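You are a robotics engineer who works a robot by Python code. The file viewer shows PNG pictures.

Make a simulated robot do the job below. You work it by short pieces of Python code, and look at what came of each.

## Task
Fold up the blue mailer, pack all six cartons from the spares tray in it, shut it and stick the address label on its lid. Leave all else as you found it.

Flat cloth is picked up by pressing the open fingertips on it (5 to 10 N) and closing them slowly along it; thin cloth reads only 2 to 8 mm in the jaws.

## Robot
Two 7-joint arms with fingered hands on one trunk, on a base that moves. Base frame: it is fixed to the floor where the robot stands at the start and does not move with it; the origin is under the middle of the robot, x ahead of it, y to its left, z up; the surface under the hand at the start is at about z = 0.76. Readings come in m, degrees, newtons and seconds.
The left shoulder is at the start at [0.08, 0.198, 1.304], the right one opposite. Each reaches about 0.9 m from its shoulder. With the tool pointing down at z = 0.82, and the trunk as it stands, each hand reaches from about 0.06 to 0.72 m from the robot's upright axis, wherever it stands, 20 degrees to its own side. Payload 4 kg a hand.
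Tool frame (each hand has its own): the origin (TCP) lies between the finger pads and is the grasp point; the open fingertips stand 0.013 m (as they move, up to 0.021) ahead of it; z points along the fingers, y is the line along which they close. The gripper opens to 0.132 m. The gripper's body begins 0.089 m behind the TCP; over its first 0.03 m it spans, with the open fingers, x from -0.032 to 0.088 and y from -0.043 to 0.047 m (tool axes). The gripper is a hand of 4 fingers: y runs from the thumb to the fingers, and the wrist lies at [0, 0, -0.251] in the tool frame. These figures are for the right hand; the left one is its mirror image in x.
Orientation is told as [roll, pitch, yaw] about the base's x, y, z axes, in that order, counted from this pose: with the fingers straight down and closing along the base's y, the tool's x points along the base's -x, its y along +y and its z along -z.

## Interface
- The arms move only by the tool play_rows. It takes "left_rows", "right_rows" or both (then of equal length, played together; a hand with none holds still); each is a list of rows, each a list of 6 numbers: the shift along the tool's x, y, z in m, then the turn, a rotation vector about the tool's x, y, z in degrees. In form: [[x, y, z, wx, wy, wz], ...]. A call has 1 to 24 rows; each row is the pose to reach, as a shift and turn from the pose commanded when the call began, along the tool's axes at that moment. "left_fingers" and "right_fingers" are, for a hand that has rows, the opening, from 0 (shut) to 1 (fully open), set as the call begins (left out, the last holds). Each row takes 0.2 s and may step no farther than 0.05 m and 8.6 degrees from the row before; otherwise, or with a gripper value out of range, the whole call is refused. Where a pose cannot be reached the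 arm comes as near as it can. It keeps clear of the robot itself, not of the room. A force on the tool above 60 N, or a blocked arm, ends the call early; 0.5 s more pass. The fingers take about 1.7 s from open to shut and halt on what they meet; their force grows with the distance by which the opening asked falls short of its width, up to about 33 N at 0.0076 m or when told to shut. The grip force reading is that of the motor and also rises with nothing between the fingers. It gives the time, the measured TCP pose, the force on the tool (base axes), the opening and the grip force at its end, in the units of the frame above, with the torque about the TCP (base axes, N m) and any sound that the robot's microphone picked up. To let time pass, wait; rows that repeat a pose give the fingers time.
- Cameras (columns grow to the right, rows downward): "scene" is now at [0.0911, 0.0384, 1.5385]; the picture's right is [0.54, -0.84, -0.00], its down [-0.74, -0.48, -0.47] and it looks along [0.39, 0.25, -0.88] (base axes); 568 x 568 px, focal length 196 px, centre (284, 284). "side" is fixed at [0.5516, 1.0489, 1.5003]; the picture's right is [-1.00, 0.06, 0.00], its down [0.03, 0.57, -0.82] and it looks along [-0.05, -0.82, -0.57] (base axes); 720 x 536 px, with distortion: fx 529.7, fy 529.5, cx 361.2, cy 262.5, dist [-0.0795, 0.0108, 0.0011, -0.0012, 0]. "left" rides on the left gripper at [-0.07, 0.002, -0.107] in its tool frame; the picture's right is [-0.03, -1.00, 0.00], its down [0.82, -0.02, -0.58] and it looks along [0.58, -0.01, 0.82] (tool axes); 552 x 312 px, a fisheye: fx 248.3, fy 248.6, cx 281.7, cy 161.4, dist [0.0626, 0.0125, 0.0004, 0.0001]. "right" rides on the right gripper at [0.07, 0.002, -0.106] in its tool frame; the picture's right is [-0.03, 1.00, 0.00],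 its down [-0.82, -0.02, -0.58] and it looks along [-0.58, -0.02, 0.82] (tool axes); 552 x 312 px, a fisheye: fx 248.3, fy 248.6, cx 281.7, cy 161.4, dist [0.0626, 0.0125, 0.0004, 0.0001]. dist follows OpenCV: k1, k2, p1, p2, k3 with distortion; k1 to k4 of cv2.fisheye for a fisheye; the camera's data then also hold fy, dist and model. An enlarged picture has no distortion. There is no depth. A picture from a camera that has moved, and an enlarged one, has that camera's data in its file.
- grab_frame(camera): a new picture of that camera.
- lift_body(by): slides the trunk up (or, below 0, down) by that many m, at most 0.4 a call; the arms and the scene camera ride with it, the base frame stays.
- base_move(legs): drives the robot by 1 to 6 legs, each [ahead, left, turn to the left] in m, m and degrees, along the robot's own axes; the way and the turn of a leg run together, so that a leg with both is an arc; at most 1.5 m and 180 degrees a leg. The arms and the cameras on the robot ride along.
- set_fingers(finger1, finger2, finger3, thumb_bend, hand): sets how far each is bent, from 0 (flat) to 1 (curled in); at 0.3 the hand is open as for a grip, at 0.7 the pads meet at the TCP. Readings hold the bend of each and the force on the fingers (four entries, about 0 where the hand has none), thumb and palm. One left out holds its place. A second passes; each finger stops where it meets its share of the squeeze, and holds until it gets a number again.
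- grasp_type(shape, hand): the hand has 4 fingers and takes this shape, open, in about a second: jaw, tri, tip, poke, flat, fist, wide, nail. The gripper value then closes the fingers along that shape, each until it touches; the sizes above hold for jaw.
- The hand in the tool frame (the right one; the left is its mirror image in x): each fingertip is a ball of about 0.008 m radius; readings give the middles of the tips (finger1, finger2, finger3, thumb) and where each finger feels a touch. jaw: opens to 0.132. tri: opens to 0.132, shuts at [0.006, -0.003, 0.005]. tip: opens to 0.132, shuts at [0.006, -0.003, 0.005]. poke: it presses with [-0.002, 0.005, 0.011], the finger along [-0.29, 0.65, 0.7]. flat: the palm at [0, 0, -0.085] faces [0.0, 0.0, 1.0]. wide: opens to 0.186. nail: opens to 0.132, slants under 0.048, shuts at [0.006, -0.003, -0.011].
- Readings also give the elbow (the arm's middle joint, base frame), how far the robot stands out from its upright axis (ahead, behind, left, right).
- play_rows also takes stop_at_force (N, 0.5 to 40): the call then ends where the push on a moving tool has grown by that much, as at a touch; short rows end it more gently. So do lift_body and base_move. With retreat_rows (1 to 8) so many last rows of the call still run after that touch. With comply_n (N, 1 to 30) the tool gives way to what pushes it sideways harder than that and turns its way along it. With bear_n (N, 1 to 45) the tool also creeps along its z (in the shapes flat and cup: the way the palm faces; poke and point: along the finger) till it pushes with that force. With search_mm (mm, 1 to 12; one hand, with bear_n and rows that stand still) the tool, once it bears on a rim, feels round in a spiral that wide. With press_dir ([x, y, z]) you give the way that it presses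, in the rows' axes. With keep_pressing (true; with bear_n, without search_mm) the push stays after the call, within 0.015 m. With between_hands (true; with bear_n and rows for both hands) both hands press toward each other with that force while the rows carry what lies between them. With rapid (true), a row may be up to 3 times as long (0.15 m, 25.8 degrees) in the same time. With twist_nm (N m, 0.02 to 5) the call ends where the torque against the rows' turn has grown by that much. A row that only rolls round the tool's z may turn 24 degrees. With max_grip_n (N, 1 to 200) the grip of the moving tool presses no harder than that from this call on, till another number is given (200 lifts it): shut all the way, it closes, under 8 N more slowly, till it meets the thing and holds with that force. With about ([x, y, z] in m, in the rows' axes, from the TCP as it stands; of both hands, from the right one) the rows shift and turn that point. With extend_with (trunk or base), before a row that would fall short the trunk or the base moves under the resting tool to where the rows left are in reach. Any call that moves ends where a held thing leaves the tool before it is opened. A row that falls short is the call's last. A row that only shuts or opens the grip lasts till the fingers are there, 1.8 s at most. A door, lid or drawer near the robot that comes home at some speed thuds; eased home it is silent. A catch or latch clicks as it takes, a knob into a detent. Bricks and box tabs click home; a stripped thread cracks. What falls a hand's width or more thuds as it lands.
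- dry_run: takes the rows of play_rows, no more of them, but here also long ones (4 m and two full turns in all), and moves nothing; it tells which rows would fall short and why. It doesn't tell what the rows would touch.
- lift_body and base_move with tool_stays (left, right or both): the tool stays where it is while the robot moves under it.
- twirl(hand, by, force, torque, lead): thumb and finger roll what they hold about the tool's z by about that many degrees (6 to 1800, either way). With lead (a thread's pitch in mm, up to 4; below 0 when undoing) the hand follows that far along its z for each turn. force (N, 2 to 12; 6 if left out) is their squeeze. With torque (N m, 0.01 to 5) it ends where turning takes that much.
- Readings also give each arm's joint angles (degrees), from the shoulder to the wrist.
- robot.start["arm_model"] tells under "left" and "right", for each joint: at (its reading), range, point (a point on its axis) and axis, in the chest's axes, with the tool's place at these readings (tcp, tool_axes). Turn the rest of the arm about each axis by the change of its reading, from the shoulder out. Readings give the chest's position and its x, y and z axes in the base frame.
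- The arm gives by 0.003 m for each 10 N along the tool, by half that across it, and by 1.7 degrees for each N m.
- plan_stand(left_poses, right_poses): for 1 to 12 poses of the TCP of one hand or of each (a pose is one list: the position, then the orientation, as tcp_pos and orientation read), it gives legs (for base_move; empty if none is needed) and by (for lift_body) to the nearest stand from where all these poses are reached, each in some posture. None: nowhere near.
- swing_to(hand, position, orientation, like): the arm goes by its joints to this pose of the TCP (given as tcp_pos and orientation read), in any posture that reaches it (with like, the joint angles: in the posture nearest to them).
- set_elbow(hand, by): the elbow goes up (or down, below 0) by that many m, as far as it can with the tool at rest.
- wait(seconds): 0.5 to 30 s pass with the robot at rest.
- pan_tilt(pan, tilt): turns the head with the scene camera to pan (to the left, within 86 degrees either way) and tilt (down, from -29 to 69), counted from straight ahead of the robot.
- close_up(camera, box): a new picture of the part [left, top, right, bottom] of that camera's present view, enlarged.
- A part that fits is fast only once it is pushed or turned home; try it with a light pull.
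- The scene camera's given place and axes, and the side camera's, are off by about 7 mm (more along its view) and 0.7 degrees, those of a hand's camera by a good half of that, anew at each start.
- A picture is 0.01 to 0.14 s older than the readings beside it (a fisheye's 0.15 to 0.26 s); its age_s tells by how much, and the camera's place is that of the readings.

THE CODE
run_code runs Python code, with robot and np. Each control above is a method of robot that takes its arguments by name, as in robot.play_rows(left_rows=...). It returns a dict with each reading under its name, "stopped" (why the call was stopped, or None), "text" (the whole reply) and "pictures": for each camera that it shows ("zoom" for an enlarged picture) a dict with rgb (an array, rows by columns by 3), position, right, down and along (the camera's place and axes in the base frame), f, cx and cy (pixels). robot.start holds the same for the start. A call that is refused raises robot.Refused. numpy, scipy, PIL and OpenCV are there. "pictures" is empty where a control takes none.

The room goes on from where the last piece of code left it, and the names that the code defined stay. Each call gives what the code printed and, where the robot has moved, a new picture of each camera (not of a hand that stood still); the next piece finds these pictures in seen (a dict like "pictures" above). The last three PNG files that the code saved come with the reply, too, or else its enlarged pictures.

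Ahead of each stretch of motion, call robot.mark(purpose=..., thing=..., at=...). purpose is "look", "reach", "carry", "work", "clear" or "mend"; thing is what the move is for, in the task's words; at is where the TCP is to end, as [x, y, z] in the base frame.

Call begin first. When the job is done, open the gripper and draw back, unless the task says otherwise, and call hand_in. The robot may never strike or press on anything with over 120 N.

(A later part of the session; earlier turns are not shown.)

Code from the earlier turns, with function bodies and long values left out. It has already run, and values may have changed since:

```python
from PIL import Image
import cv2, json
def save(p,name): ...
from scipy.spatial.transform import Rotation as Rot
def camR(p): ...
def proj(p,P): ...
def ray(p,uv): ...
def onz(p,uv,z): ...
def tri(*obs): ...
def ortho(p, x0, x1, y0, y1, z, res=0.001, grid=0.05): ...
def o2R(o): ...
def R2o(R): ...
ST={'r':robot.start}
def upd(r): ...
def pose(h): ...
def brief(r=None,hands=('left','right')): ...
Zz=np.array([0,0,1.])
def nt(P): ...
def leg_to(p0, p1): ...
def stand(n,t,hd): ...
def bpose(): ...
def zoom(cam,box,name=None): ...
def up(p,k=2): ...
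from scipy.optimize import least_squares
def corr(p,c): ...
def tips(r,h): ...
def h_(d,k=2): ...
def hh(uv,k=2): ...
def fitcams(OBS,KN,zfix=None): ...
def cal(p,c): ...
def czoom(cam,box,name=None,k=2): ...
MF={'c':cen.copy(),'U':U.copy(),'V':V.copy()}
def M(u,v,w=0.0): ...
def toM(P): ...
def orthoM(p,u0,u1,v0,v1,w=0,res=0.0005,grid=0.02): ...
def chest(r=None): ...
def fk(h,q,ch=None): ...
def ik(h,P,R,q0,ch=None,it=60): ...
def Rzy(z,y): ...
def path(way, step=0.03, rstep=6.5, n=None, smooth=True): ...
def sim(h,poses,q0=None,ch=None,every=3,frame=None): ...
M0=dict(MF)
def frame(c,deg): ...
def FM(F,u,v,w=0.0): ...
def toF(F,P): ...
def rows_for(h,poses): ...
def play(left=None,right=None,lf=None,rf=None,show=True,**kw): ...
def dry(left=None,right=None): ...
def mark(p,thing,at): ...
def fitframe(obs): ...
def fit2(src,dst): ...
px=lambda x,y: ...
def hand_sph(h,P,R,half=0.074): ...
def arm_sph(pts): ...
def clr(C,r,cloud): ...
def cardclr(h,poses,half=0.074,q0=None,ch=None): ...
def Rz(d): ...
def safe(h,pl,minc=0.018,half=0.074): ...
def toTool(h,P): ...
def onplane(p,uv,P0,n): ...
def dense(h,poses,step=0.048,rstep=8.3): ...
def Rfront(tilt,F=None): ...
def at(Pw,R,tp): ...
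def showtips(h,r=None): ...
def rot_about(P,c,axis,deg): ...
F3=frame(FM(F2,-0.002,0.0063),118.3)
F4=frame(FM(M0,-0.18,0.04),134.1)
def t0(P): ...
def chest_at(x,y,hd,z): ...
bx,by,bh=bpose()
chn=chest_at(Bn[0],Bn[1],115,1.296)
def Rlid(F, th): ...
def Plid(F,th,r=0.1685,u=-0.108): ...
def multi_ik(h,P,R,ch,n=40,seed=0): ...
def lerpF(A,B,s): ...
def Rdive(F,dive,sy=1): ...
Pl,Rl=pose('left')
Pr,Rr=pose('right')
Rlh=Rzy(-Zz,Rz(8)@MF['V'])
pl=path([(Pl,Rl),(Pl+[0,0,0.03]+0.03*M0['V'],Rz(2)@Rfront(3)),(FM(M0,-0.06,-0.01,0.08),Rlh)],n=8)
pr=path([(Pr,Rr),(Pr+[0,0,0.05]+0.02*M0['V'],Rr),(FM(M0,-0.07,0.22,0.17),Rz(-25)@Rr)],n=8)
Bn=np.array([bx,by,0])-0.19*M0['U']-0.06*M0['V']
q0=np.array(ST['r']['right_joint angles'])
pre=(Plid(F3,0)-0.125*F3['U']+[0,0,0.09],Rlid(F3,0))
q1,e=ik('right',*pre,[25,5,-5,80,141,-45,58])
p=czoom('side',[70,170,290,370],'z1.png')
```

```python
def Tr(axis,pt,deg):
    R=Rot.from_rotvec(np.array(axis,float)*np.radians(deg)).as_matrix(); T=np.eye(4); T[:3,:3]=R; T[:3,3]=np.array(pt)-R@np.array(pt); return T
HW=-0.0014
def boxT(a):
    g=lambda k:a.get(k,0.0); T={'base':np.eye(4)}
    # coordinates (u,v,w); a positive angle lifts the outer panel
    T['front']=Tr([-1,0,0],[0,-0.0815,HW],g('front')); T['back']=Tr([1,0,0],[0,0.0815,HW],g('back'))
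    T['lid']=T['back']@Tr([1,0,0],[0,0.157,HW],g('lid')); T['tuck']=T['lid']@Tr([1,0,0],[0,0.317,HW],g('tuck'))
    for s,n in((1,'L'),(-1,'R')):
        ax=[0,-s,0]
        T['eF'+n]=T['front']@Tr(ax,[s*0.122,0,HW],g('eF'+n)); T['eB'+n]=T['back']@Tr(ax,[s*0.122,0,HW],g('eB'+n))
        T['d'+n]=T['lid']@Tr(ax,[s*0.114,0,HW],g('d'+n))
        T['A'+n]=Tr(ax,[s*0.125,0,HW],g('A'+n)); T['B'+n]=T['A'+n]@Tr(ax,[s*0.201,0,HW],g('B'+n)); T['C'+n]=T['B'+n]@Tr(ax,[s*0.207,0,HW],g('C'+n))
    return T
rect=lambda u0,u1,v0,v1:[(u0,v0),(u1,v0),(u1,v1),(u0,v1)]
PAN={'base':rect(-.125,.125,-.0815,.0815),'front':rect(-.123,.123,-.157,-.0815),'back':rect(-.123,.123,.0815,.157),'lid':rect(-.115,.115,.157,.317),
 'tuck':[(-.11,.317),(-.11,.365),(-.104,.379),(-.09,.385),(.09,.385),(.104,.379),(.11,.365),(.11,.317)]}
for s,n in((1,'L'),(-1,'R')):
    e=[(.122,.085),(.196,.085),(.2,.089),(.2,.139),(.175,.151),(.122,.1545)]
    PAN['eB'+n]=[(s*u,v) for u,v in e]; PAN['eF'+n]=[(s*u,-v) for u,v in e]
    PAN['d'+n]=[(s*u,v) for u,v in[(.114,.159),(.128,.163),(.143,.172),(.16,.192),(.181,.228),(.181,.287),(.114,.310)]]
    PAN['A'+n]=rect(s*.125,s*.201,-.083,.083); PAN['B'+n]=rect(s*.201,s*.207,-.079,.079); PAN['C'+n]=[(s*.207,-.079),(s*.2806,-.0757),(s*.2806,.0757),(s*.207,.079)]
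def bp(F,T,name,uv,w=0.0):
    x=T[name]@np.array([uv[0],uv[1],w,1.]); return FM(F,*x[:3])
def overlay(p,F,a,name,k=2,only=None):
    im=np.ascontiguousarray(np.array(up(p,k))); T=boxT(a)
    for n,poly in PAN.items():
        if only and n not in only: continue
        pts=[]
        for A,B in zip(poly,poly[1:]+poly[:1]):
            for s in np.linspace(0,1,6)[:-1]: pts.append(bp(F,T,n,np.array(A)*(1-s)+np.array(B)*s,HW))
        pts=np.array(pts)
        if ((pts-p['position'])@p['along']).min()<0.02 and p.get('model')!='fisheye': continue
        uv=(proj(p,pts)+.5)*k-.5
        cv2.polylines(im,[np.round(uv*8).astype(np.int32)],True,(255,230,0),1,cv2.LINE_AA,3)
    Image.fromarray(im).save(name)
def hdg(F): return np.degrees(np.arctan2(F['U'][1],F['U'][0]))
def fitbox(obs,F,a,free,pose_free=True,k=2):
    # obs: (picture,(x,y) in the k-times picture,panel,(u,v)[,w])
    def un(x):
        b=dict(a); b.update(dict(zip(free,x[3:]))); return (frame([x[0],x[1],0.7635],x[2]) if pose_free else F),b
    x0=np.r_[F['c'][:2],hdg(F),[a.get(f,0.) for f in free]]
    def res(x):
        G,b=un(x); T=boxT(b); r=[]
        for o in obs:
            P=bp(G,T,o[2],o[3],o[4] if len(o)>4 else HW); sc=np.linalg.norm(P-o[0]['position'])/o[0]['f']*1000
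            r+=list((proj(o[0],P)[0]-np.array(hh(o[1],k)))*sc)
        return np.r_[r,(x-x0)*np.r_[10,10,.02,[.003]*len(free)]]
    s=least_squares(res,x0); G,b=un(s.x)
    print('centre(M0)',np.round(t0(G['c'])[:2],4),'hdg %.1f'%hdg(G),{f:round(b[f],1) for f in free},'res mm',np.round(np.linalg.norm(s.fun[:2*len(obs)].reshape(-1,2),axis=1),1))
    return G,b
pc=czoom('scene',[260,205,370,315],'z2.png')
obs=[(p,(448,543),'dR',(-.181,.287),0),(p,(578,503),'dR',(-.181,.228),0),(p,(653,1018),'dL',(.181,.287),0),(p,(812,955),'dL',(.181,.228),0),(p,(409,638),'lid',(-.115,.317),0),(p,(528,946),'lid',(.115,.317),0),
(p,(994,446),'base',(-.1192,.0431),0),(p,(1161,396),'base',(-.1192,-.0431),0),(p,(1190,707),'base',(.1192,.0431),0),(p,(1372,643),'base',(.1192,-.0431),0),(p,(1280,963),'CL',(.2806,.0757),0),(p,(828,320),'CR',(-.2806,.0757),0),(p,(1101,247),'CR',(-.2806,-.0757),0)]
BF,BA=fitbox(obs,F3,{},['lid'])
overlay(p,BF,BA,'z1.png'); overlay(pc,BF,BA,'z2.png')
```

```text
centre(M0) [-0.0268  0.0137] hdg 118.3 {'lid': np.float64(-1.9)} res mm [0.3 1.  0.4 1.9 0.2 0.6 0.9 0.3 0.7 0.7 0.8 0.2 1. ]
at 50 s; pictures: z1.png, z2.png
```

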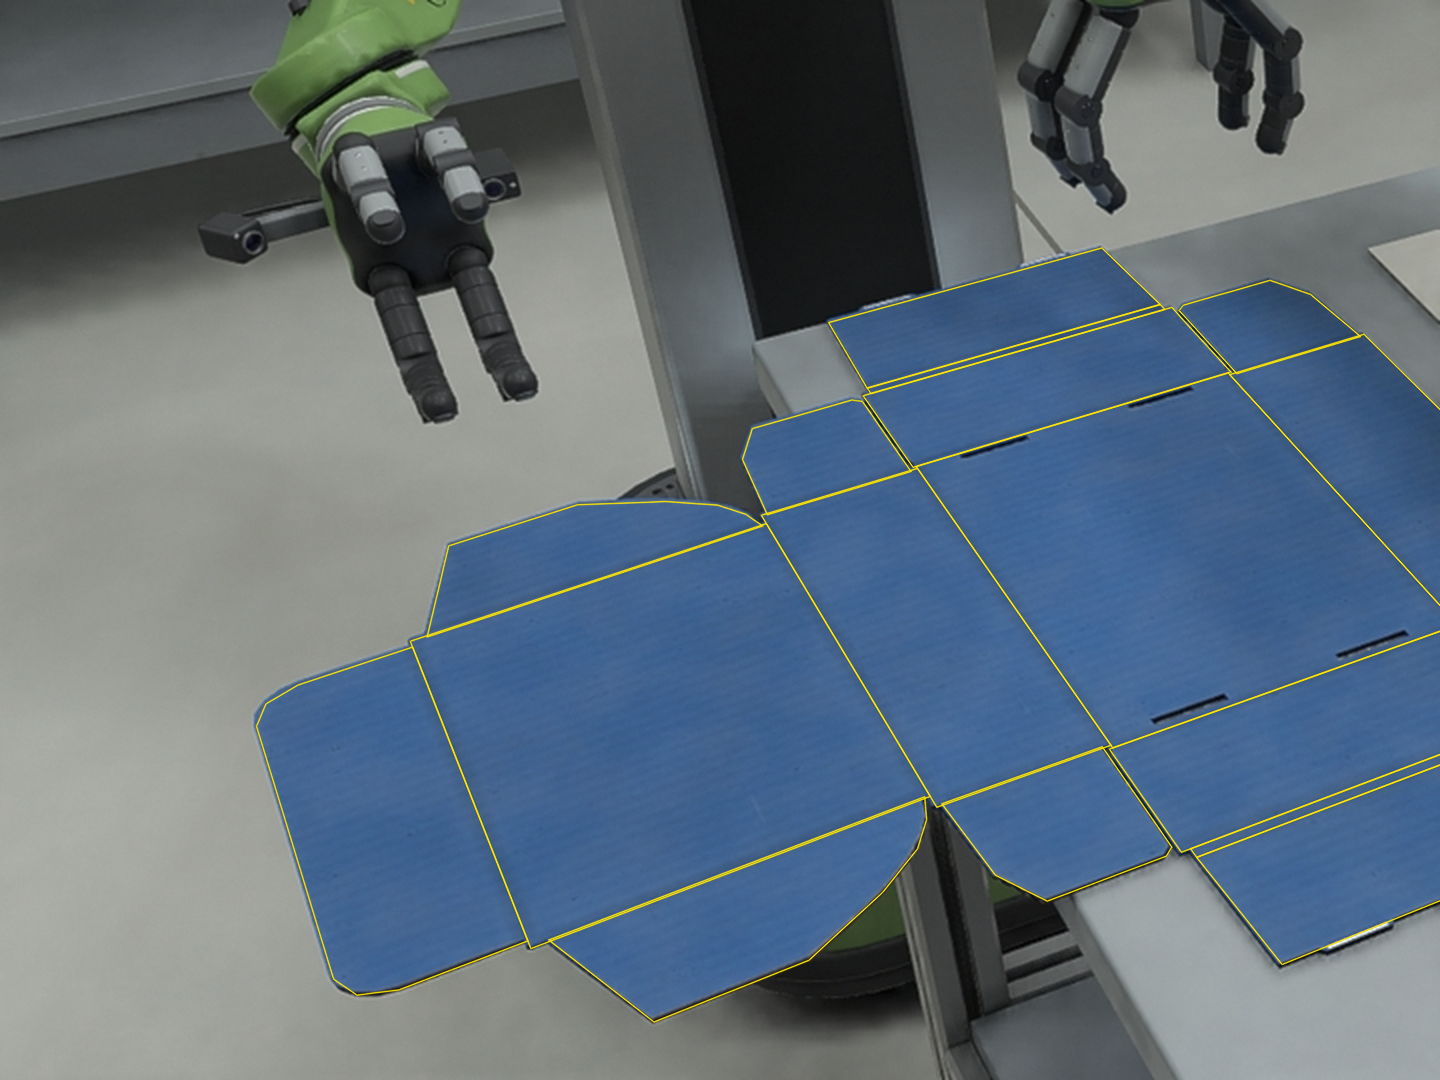

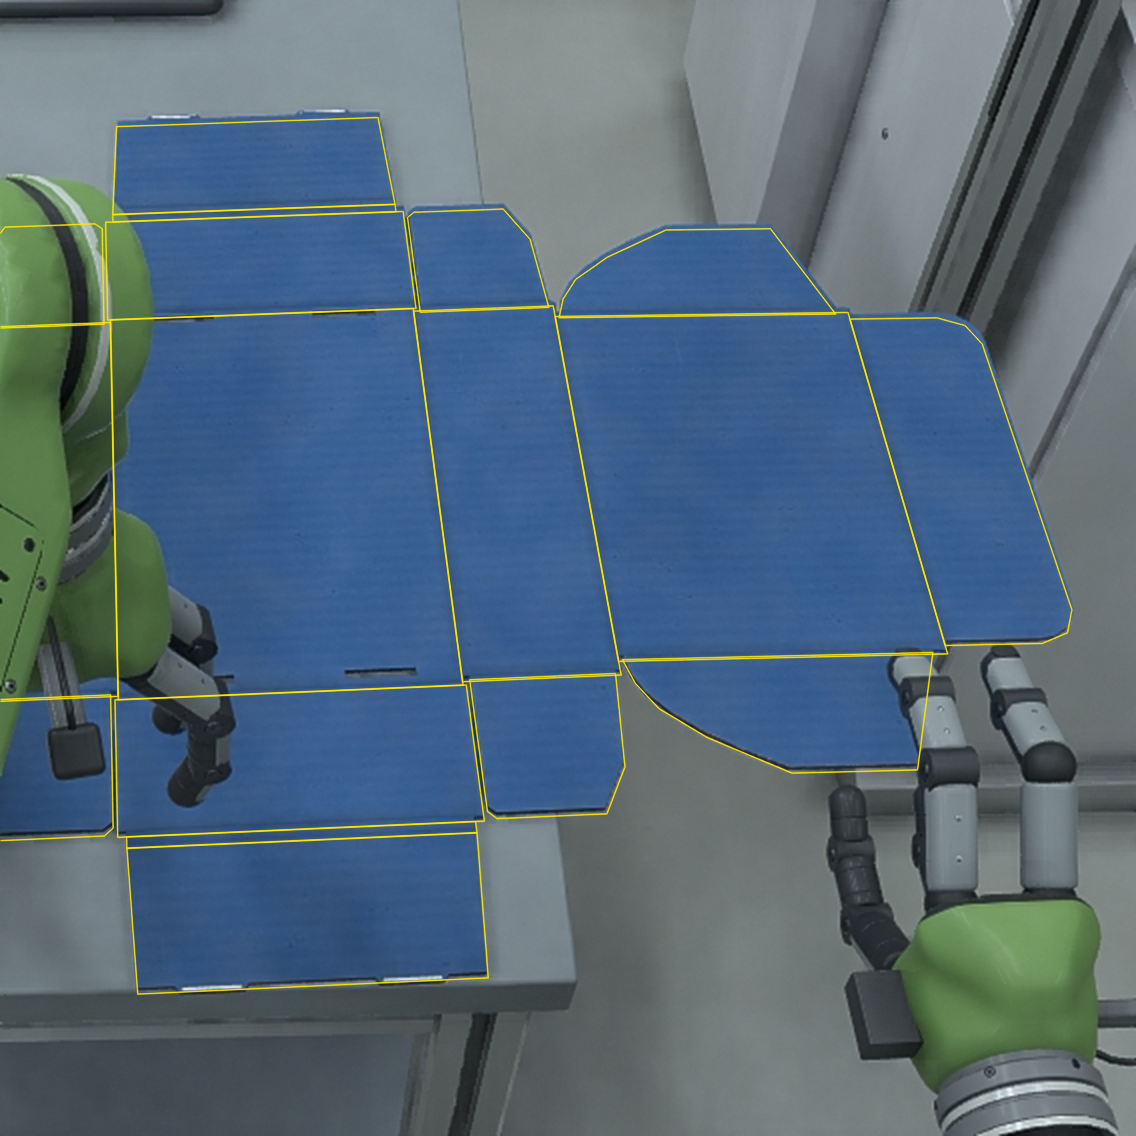

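```python
MF.update(BF); P,R=pose('right')
Pg=Plid(BF,0,u=-0.112)-[0,0,0.003]; Rg=Rlid(BF,-1)
mark('reach','blue mailer lid',Pg)
pr=dense('right',path([(P,R),(Pg-0.10*BF['U']+[0,0,0.012],Rg),(Pg-0.06*BF['U'],Rg),(Pg,Rg)],step=0.022))
dry(right=pr)
r=play(right=pr,rf=0.35); showtips('right')
if not r['stopped']:
    r=play(right=[(Pg,Rg)],rf=0.0,max_grip_n=20); showtips('right')
p=czoom('side',[70,170,290,370],'z1.png')
```

```text
right hand would fall short: row 9 (row 9: joint 5 at its end (1 is at the shoulder); short by 0.021 m and 0.0 degrees; the last pose is in reach with the trunk moved by -0.1 m; with extend_with the robot looks for a place from which the rows are in reach)
right fingertips at the last pose, as now bent (base frame): [[1.009, 0.014, 0.713], [0.977, -0.003, 0.713], [0.978, -0.003, 0.809], [1.01, 0.015, 0.808]]
t 52.2 stopped: None | base [1.0445, -0.7355, 115.3] chest z 1.2912
  left [0.7379, -0.2569, 0.8445] [-0.1, 0.4, -53.4] F [0.1, -0.4, -0.3] open 0.0798 grip 0.1 ff [0.0, 0.1, 0.0, 0.0, 0.0, 0.1] elbow [0.7926, -0.5554, 1.0407] q [-14.7, 15.8, 31.5, 59.7, 128.8, 135.9, 65.1]
  right [1.0053, -0.0181, 0.7624] [-90.0, -0.8, -151.4] F [1.1, 0.3, 0.1] open 0.0462 grip 0.0 ff [0.0, 0.0, 0.0, 0.0, 0.0, 0.1] elbow [1.1677, -0.4564, 0.9784] q [14.9, 16.9, -2.8, 38.3, 164.3, -48.1, 35.4]
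  TEXT: right hand out of reach, approached as far as the arm can: row 9 (row 9: joint 5 at its end (1 is at the shoulder); short by 0.021 m and 0.0 degrees) | right joints allow a turn about the tool's z of: [130.0, -200.0] | stops so far: 2
  tips [[-0.128, 0.2662, -0.0324], [-0.128, 0.2299, -0.0321], [-0.1288, 0.2296, 0.0308], [-0.1277, 0.2671, 0.0298]] F(uvw) [-0.3  1.1  0.1] ff [0.0, 0.0, 0.0, 0.0, 0.0, 0.1]
t 52.9 stopped: None | base [1.0445, -0.7355, 115.3] chest z 1.2912
  left [0.7378, -0.2569, 0.8445] [-0.1, 0.4, -53.4] F [-0.3, -0.1, 0.8] open 0.0798 grip 0.1 ff [0.1, 0.0, 0.0, 0.0, 0.0, 0.0] elbow [0.7926, -0.5554, 1.0407] q [-14.7, 15.9, 31.5, 59.7, 128.8, 135.8, 65.1]
  right [1.0051, -0.0153, 0.7615] [-90.0, -0.9, -151.4] F [0.4, -0.5, -1.0] open 0.0311 grip 0.1 ff [0.0, 0.0, 0.0, 0.0, 0.1, 0.0] elbow [1.1658, -0.4569, 0.9794] q [14.8, 17.3, -2.8, 38.0, 164.3, -48.0, 35.4]
  TEXT: right hand out of reach, approached as far as the arm can: row 1 (row 1: joint 5 at its end (1 is at the shoulder); short by 0.021 m and 0.0 degrees) | right joints allow a turn about the tool's z of: [130.0, -200.0] | stops so far: 2
  tips [[-0.1256, 0.2667, -0.0258], [-0.1238, 0.2307, -0.0244], [-0.1261, 0.2317, 0.0228], [-0.1256, 0.2672, 0.021]] F(uvw) [-0.6  0.1 -1. ] ff [0.0, 0.0, 0.0, 0.0, 0.1, 0.0]
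at 53 s; pictures: scene, right, side, z1.png
```

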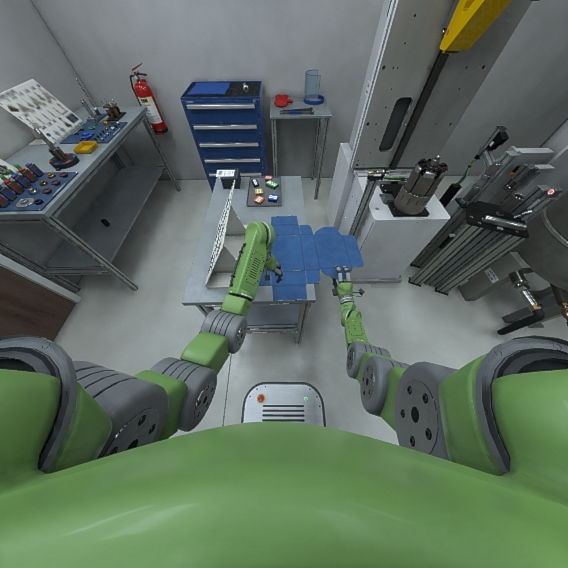

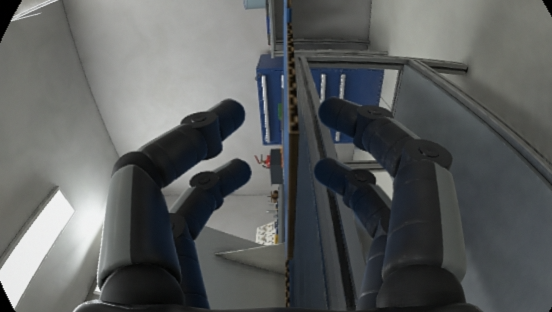

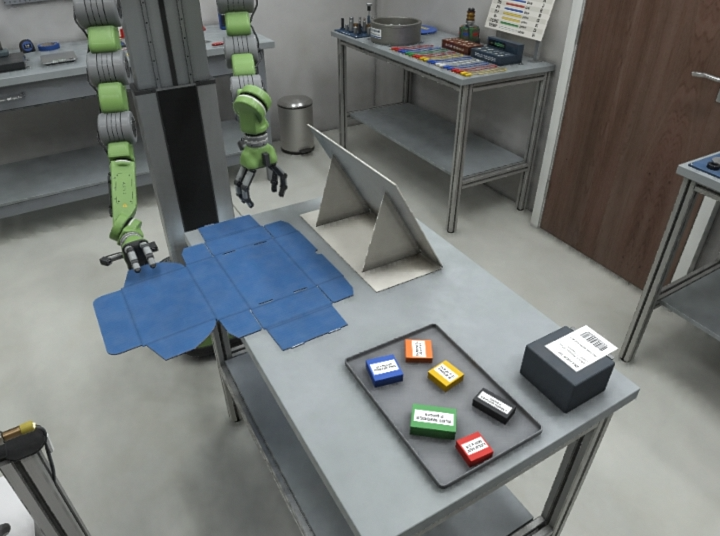

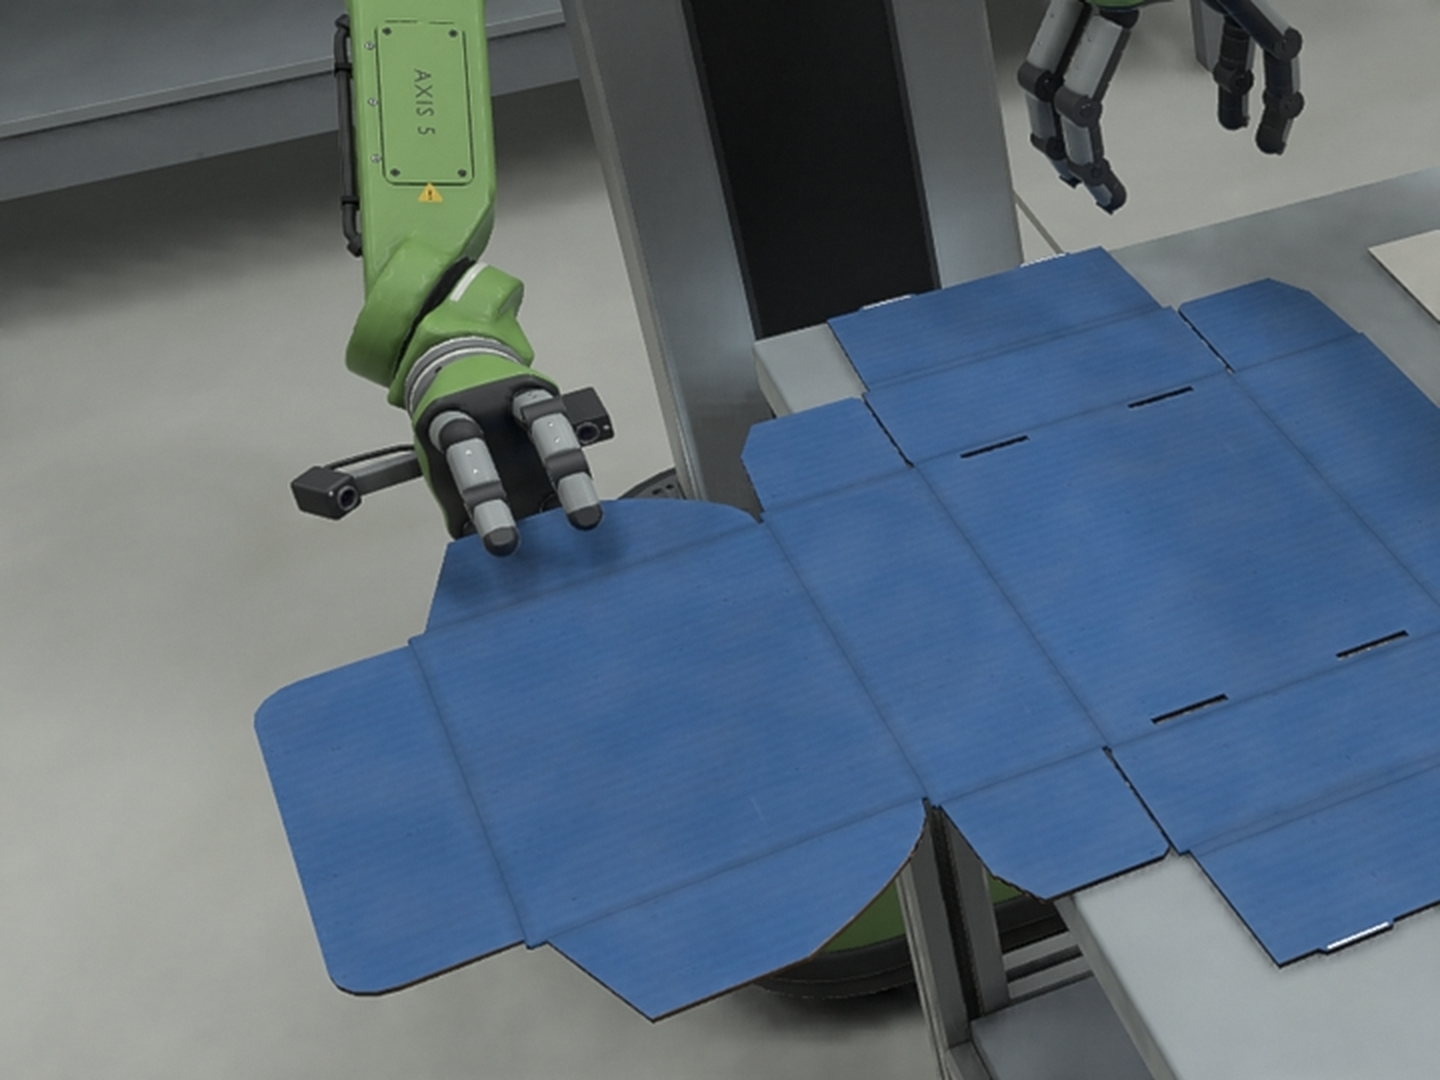

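```python
g=robot.grab_frame(camera='right'); save(g['pictures']['right'],'z1.png'); print(g['text'])
for yw in(4,7,10):
    Rg=Rz(yw)@Rlid(BF,-1); print(yw,np.round(ik('right',Pg,Rg,ST['r']['right_joint angles'])[0]))
    print(robot.dry_run(right_rows=rows_for('right',path([pose('right'),(Pg,Rg)],n=3)))['text'].split('\n')[0])
```

```text
taken
4 [ 16.  32. -12.  24. 164. -58.  38.]
every row is in reach
7 [ 18.  32. -10.  23. 159. -60.  42.]
every row is in reach
10 [ 20.  31.  -9.  25. 153. -60.  47.]
right hand would fall short: row 3 (row 3: the arm is stretched; short by 0.005 m and 2.0 degrees; the last pose is in reach with the trunk moved by -0.1 m; with extend_with the robot looks for a place from which the rows are in reach)
at 54 s; pictures: scene, right, side, z1.png
```

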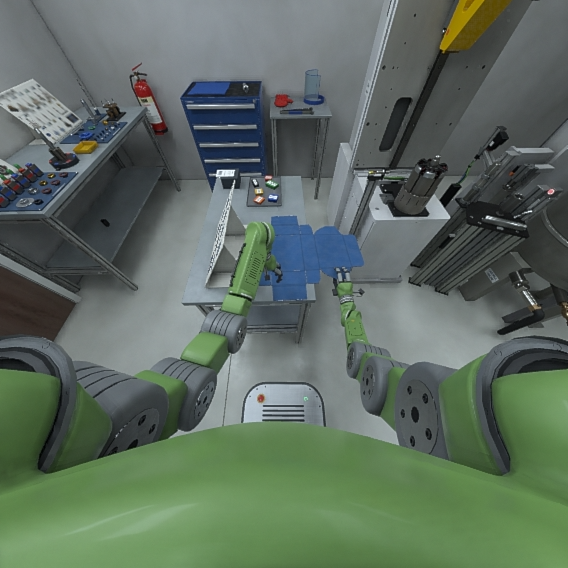

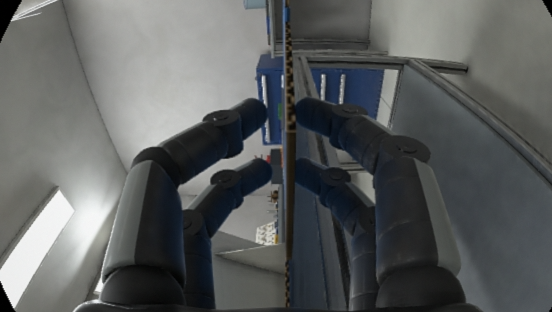

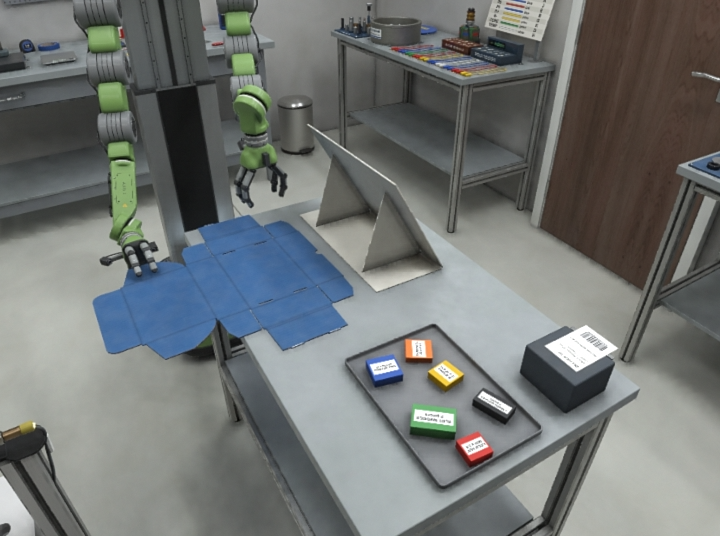

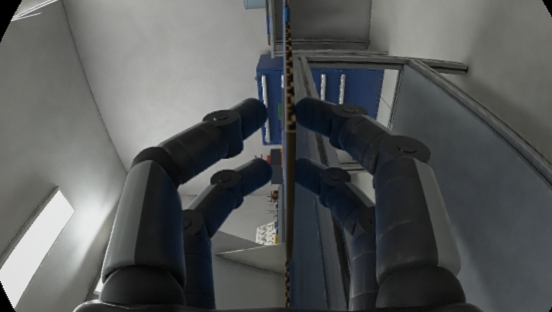

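```python
r=play(right=[pose('right')]*2,rf=0.0,max_grip_n=20); showtips('right')
def FR(F): return np.stack([F['U'],-F['V'],Zz],1)
def carry(Fa,Fb,PR):
    D=FR(Fb)@FR(Fa).T; return (Fb['c']+D@(PR[0]-Fa['c']),D@PR[1])
G0=pose('right')
ss=np.linspace(0,1,13)[1:]; ss=ss*ss*(3-2*ss)*0.5+ss*0.5
pr=[carry(BF,lerpF(BF,F4,s),G0) for s in ss]
print([round(min(t0(FM(lerpF(BF,F4,s),*c))[1] for c in[(0.2,-0.139),(0.175,-0.151),(0.122,-0.157)]),3) for s in ss])
t=robot.dry_run(right_rows=rows_for('right',pr))['text'].split('\n')[0]; print(t)
if t.startswith('every'):
    mark('work','blue mailer',pr[-1][0])
    r=play(right=pr); MF.update(F4); showtips('right')
    p=czoom('side',[70,170,330,365]); overlay(p,F4,BA,'z1.png')
```

```text
t 55.3 stopped: None | base [1.0445, -0.7355, 115.3] chest z 1.2912
  left [0.7378, -0.2568, 0.8444] [-0.1, 0.3, -53.4] F [0.5, 0.4, -0.2] open 0.0798 grip 0.1 ff [0.0, 0.0, 0.0, 0.0, 0.0, 0.0] elbow [0.7926, -0.5554, 1.0407] q [-14.7, 15.9, 31.5, 59.7, 128.8, 135.8, 65.1]
  right [1.0052, -0.015, 0.7618] [-90.0, -0.8, -151.3] F [-0.9, 0.7, -0.1] open 0.0011 grip 19.8 ff [18.3, 17.8, 17.5, 0.0, 17.8, 0.0] elbow [1.1666, -0.4576, 0.9757] q [14.9, 17.2, -2.7, 38.1, 163.9, -47.9, 35.7]
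  TEXT: right joints allow a turn about the tool's z of: [130.0, -200.0] | stops so far: 2
  tips [[-0.1259, 0.267, -0.008], [-0.1268, 0.231, -0.0085], [-0.1245, 0.2315, 0.0047], [-0.1269, 0.2683, 0.0037]] F(uvw) [ 1.  -0.5 -0.1] ff [18.3, 17.8, 17.5, 0.0, 17.8, 0.0]
  touch [[0.018, 0.0018, 0.0049], [-0.0183, 0.0018, 0.0048], [-0.0181, -0.0007, 0.005], [0.018, -0.0006, 0.0036]]
[np.float64(-0.152), np.float64(-0.152), np.float64(-0.153), np.float64(-0.155), np.float64(-0.156), np.float64(-0.157), np.float64(-0.159), np.float64(-0.16), np.float64(-0.16), np.float64(-0.161), np.float64(-0.161), np.float64(-0.162)]
every row is in reach
t 58.1 stopped: None | base [1.0445, -0.7355, 115.3] chest z 1.2912
  left [0.7381, -0.2567, 0.8444] [-0.1, 0.4, -53.4] F [-0.1, 0.0, -1.0] open 0.0798 grip 0.1 ff [0.1, 0.1, 0.0, 0.0, 0.0, 0.1] elbow [0.7926, -0.5554, 1.0407] q [-14.7, 15.9, 31.5, 59.6, 128.9, 135.8, 65.1]
  right [1.0802, -0.0696, 0.7635] [-89.8, -1.0, -135.8] F [0.0, -0.6, -0.2] open 0.0011 grip 20.4 ff [17.9, 18.2, 17.6, 0.0, 18.2, 0.1] elbow [1.2077, -0.4766, 0.9719] q [36.9, 11.6, 1.5, 41.4, 132.0, -73.9, 70.8]
  TEXT: right joints allow a turn about the tool's z of: [100.0, -240.0] | stops so far: 2
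  tips [[-0.1274, 0.2657, -0.0064], [-0.1282, 0.2297, -0.0068], [-0.1279, 0.2305, 0.0059], [-0.1284, 0.267, 0.0054]] F(uvw) [-0.4 -0.4 -0.2] ff [17.9, 18.2, 17.6, 0.0, 18.2, 0.1]
  touch [[0.0182, 0.0009, 0.0054], [-0.0193, 0.002, 0.0039], [-0.0187, -0.0007, 0.0044], [0.0175, -0.0019, 0.0035]]
at 58 s; pictures: scene, right, side, z1.png
```

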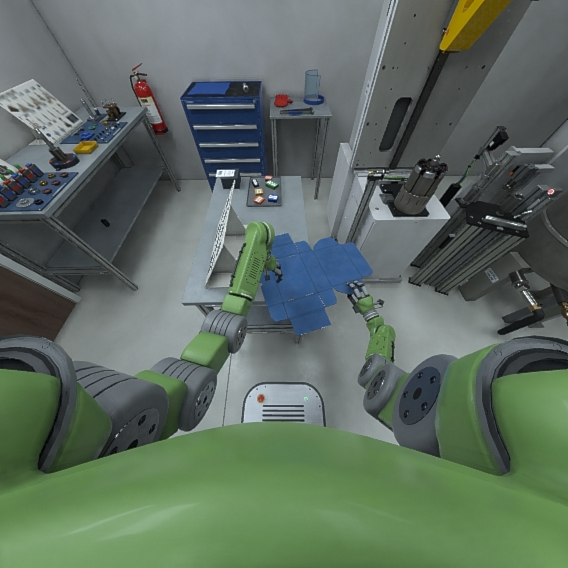

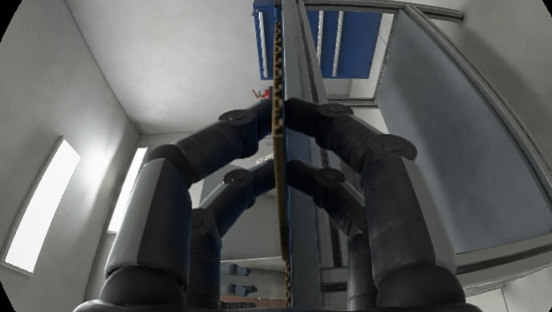

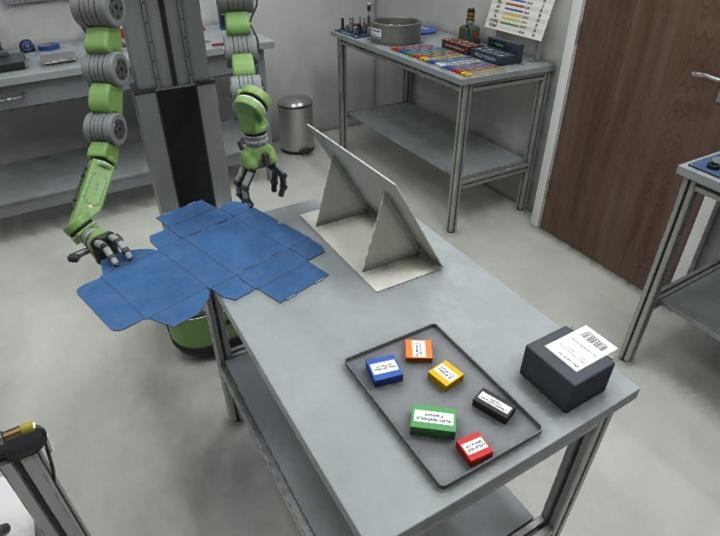

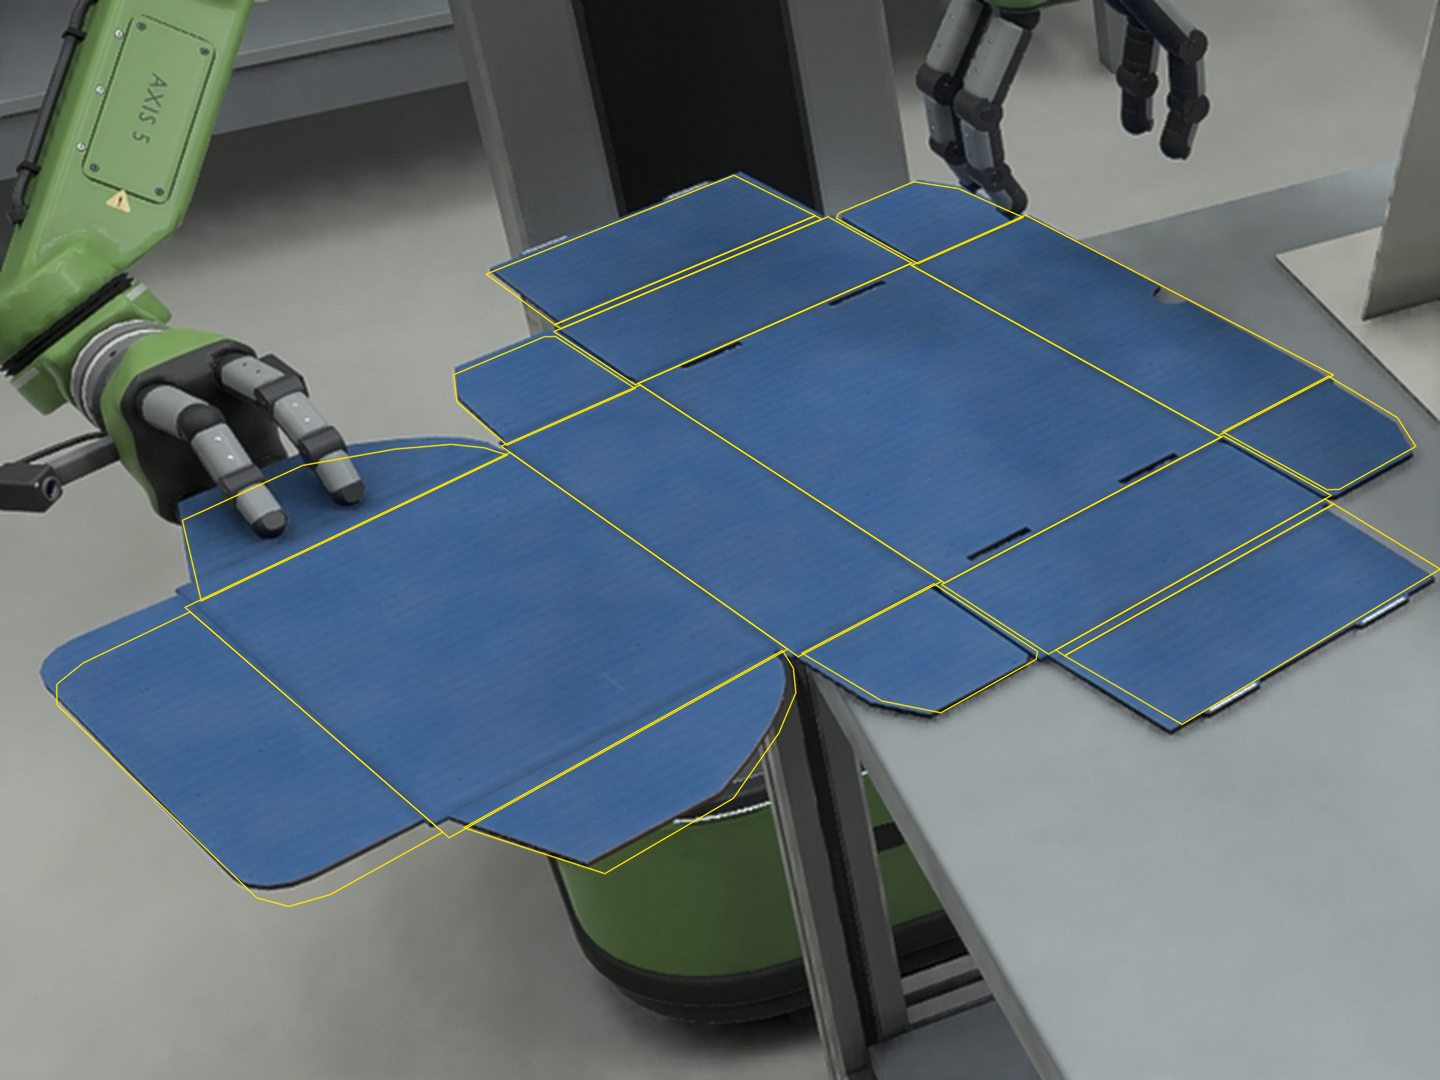

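```python
obs=[(p,(712,355),'base',(-.1192,.0431),0),(p,(857,293),'base',(-.1192,-.0431),0),(p,(999,544),'base',(.1192,.0431),0),(p,(1147,469),'base',(.1192,-.0431),0),(p,(1171,730),'CL',(.2806,.0757),0),(p,(1433,576),'CL',(.2806,-.0757),0),(p,(741,172),'CR',(-.2806,-.0757),0),(p,(176,591),'lid',(-.115,.317),0),(p,(435,824),'lid',(.115,.317),0)]
BF,BA=fitbox(obs,F4,BA,['lid']); MF.update(BF)
Pl,Rl=pose('left'); Rh=Rzy(-Zz,MF['V']); Ph=M(-0.025,-0.015,0.018)
mark('reach','blue mailer floor',Ph)
pl=path([(Pl,Rl),(Ph+[0,0,0.025]-0.012*MF['V'],Rh),(Ph,Rh)],n=6)
if safe('left',pl):
    r=play(left=pl); r=play(left=[pose('left')]*5,bear_n=12,keep_pressing=True); showtips('left'); showtips('right')
```

```text
centre(M0) [-0.1775  0.0411] hdg 133.2 {'lid': np.float64(0.2)} res mm [0.5 0.4 0.4 1.  0.4 0.7 0.5 0.3 1.5]
card clearance 0.092 every row is in reach
t 59.7 stopped: None | base [1.0445, -0.7355, 115.3] chest z 1.2909
  left [0.8165, -0.1734, 0.7805] [-0.2, -0.4, -46.9] F [-0.6, 0.2, 1.2] open 0.0798 grip 0.1 ff [0.0, 0.1, 0.1, 0.0, 0.1, 0.0] elbow [0.8261, -0.4748, 1.092] q [-23.8, 46.1, 3.0, 36.5, 147.4, 103.9, 99.0]
  right [1.0804, -0.0691, 0.7631] [-89.8, -1.0, -135.8] F [0.5, -0.4, 0.1] open 0.0011 grip 20.5 ff [17.9, 18.4, 17.5, 0.0, 18.2, 0.1] elbow [1.2098, -0.4758, 0.9703] q [36.9, 11.5, 1.6, 41.6, 132.0, -73.9, 70.8]
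  TEXT: left joints allow a turn about the tool's z of: [270.0, -70.0] | stops so far: 2
t 60.8 stopped: None | base [1.0445, -0.7355, 115.3] chest z 1.2912
  left [0.8179, -0.1714, 0.7781] [0.1, 0.1, -47.0] F [1.0, -3.0, 12.7] open 0.079 grip 0.1 ff [3.4, 2.7, 6.8, 0.0, 0.0, 0.0] elbow [0.8242, -0.4717, 1.0977] q [-23.8, 47.7, 1.4, 35.0, 148.8, 101.1, 100.2]
  right [1.0805, -0.0697, 0.764] [-90.0, -0.8, -135.9] F [-1.4, 1.6, -1.4] open 0.0007 grip 20.0 ff [17.9, 18.9, 17.2, 0.0, 18.7, 0.0] elbow [1.2106, -0.4725, 0.9723] q [36.8, 11.9, 1.4, 41.2, 132.1, -73.8, 70.5]
  TEXT: left joints allow a turn about the tool's z of: [280.0, -70.0] | stops so far: 2
  tips [[-0.0423, 0.0349, 0.0095], [-0.0067, 0.0353, 0.0095], [-0.0061, -0.0592, 0.0092], [-0.042, -0.0599, 0.0087]] F(uvw) [-2.9 -1.3 12.7] ff [3.4, 2.7, 6.8, 0.0, 0.0, 0.0]
  touch [[-0.0192, 0.0482, 0.0143], [0.0184, 0.0491, 0.0139], [0.0183, -0.0502, 0.0143], None]
  tips [[-0.1253, 0.2661, -0.0058], [-0.1266, 0.2301, -0.0063], [-0.1246, 0.2308, 0.0071], [-0.1252, 0.2669, 0.0071]] F(uvw) [ 2.1  0.1 -1.4] ff [17.9, 18.9, 17.2, 0.0, 18.7, 0.0]
  touch [[0.0185, 0.001, 0.0054], [-0.0189, 0.0019, 0.0044], [-0.0178, -0.0019, 0.005], [0.0191, -0.0016, 0.0043]]
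at 61 s; pictures: scene, left, side
```

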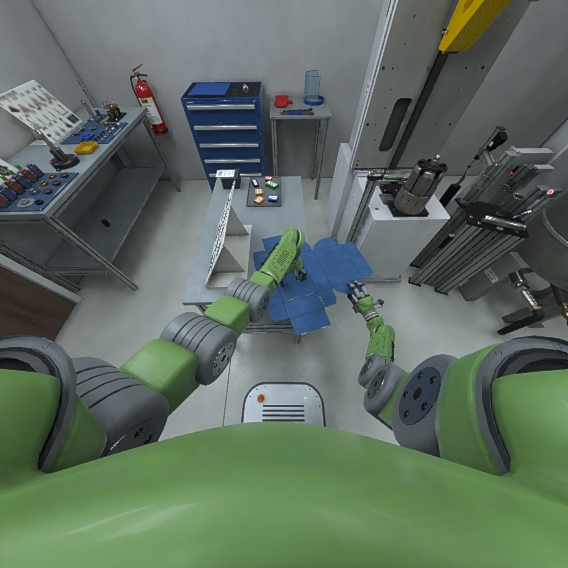

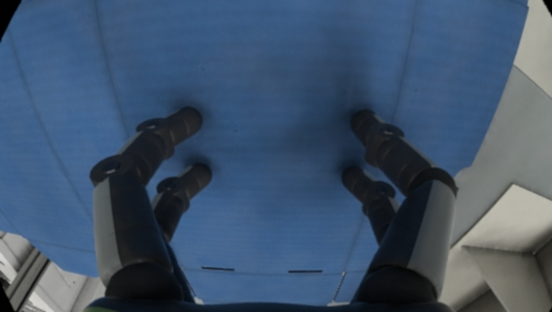

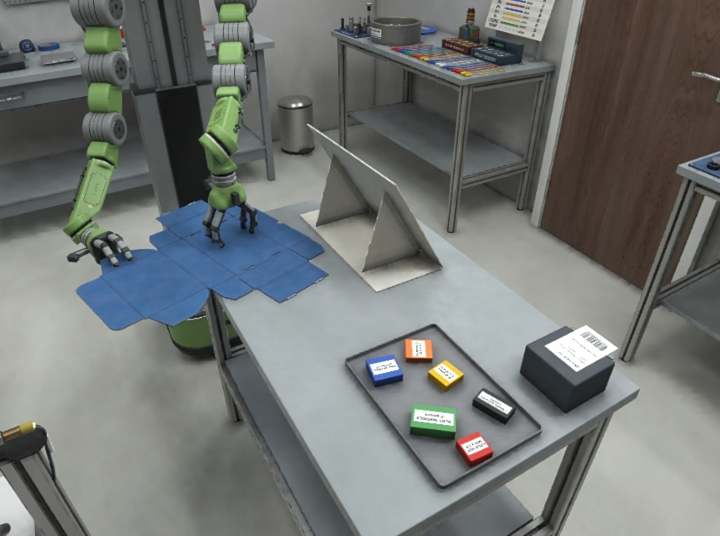

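```python
def BM(F): return np.stack([F['U'],F['V'],Zz],1)
def follow(F,name,a0,a1,PR):
    D=boxT(a1)[name]@np.linalg.inv(boxT(a0)[name]); B=BM(F)
    return (F['c']+B@(D[:3,:3]@toF(F,PR[0])+D[:3,3]),B@D[:3,:3]@B.T@PR[1])
G1=pose('right'); a0={'back':0,'lid':0.2}
full=[follow(BF,'lid',a0,{'back':t,'lid':-max(0,t-70)/3},G1) for t in np.arange(5,106,5)]
dry(right=full); o=sim('right',full,every=4,frame=t0)
mark('work','blue mailer back wall',full[-2][0])
r=play(right=full[:12]); showtips('right'); showtips('left'); print(r['right_ft_torque'])
p=czoom('side',[110,130,370,325]); overlay(p,BF,{'back':60},'z1.png')
```

```text
every row is in reach
right fingertips at the last pose, as now bent (base frame): [[0.939, -0.195, 0.945], [0.942, -0.195, 0.909], [0.932, -0.203, 0.909], [0.93, -0.205, 0.945]]
0 q [ 36   8   4  47 129 -71  69] err 0.000 tcp [-0.219  0.318  0.015] wrist [-0.455  0.404  0.015] elbow [-0.654  0.265  0.204]
4 q [ 35  -5  12  65 119 -65  63] err 0.000 tcp [-0.224  0.303  0.071] wrist [-0.461  0.389  0.072] elbow [-0.694  0.234  0.198]
8 q [ 31 -15  17  80 111 -58  52] err 0.000 tcp [-0.235  0.271  0.118] wrist [-0.472  0.356  0.121] elbow [-0.731  0.21   0.199]
12 q [ 23 -23  19  92 104 -49  36] err 0.000 tcp [-0.251  0.226  0.151] wrist [-0.488  0.31   0.155] elbow [-0.769  0.195  0.203]
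16 q [ 14 -29  19  99  99 -37  21] err 0.000 tcp [-0.267  0.18   0.165] wrist [-0.504  0.263  0.169] elbow [-0.801  0.195  0.208]
20 q [  3 -30  15 104  97 -24   2] err 0.000 tcp [-0.282  0.136  0.163] wrist [-0.52   0.217  0.167] elbow [-0.824  0.208  0.211]
t 63.9 stopped: None | base [1.0445, -0.7355, 115.2] chest z 1.2911
  left [0.8164, -0.1712, 0.7784] [0.3, 0.2, -47.0] F [-1.2, -0.9, 10.8] open 0.0802 grip 0.2 ff [4.6, 0.8, 5.4, 0.0, 0.0, 0.0] elbow [0.8242, -0.4717, 1.0977] q [-23.7, 47.6, 1.6, 35.2, 148.9, 101.2, 100.1]
  right [1.0182, -0.1267, 0.9089] [-88.3, 59.1, -134.8] F [2.0, 0.6, -3.4] open 0.0008 grip 19.8 ff [16.7, 22.0, 16.6, 0.1, 19.5, 0.0] elbow [1.1893, -0.6158, 0.9632] q [25.9, -21.8, 19.1, 89.6, 105.5, -51.7, 40.9]
  TEXT: right joints allow a turn about the tool's z of: [140.0, -210.0] | stops so far: 2
  tips [[-0.1242, 0.1786, 0.1571], [-0.1256, 0.161, 0.1257], [-0.1256, 0.1507, 0.1313], [-0.1241, 0.1677, 0.1643]] F(uvw) [-0.9  1.9 -3.4] ff [16.7, 22.0, 16.6, 0.1, 19.5, 0.0]
  touch [[0.0182, 0.0006, 0.0045], [-0.0186, 0.0028, 0.0037], [-0.0178, 0.0002, 0.0035], [0.018, -0.0021, 0.0039]]
  tips [[-0.0412, 0.0346, 0.011], [-0.0059, 0.035, 0.0105], [-0.0044, -0.0603, 0.01], [-0.0408, -0.0608, 0.0088]] F(uvw) [ 0.2 -1.5 10.8] ff [4.6, 0.8, 5.4, 0.0, 0.0, 0.0]
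  touch [[-0.0193, 0.0508, 0.0146], [0.0179, 0.05, 0.0142], [0.0188, -0.0497, 0.0137], None]
[0.12, -0.12, -0.03]
at 64 s; pictures: scene, right, side, z1.png
```

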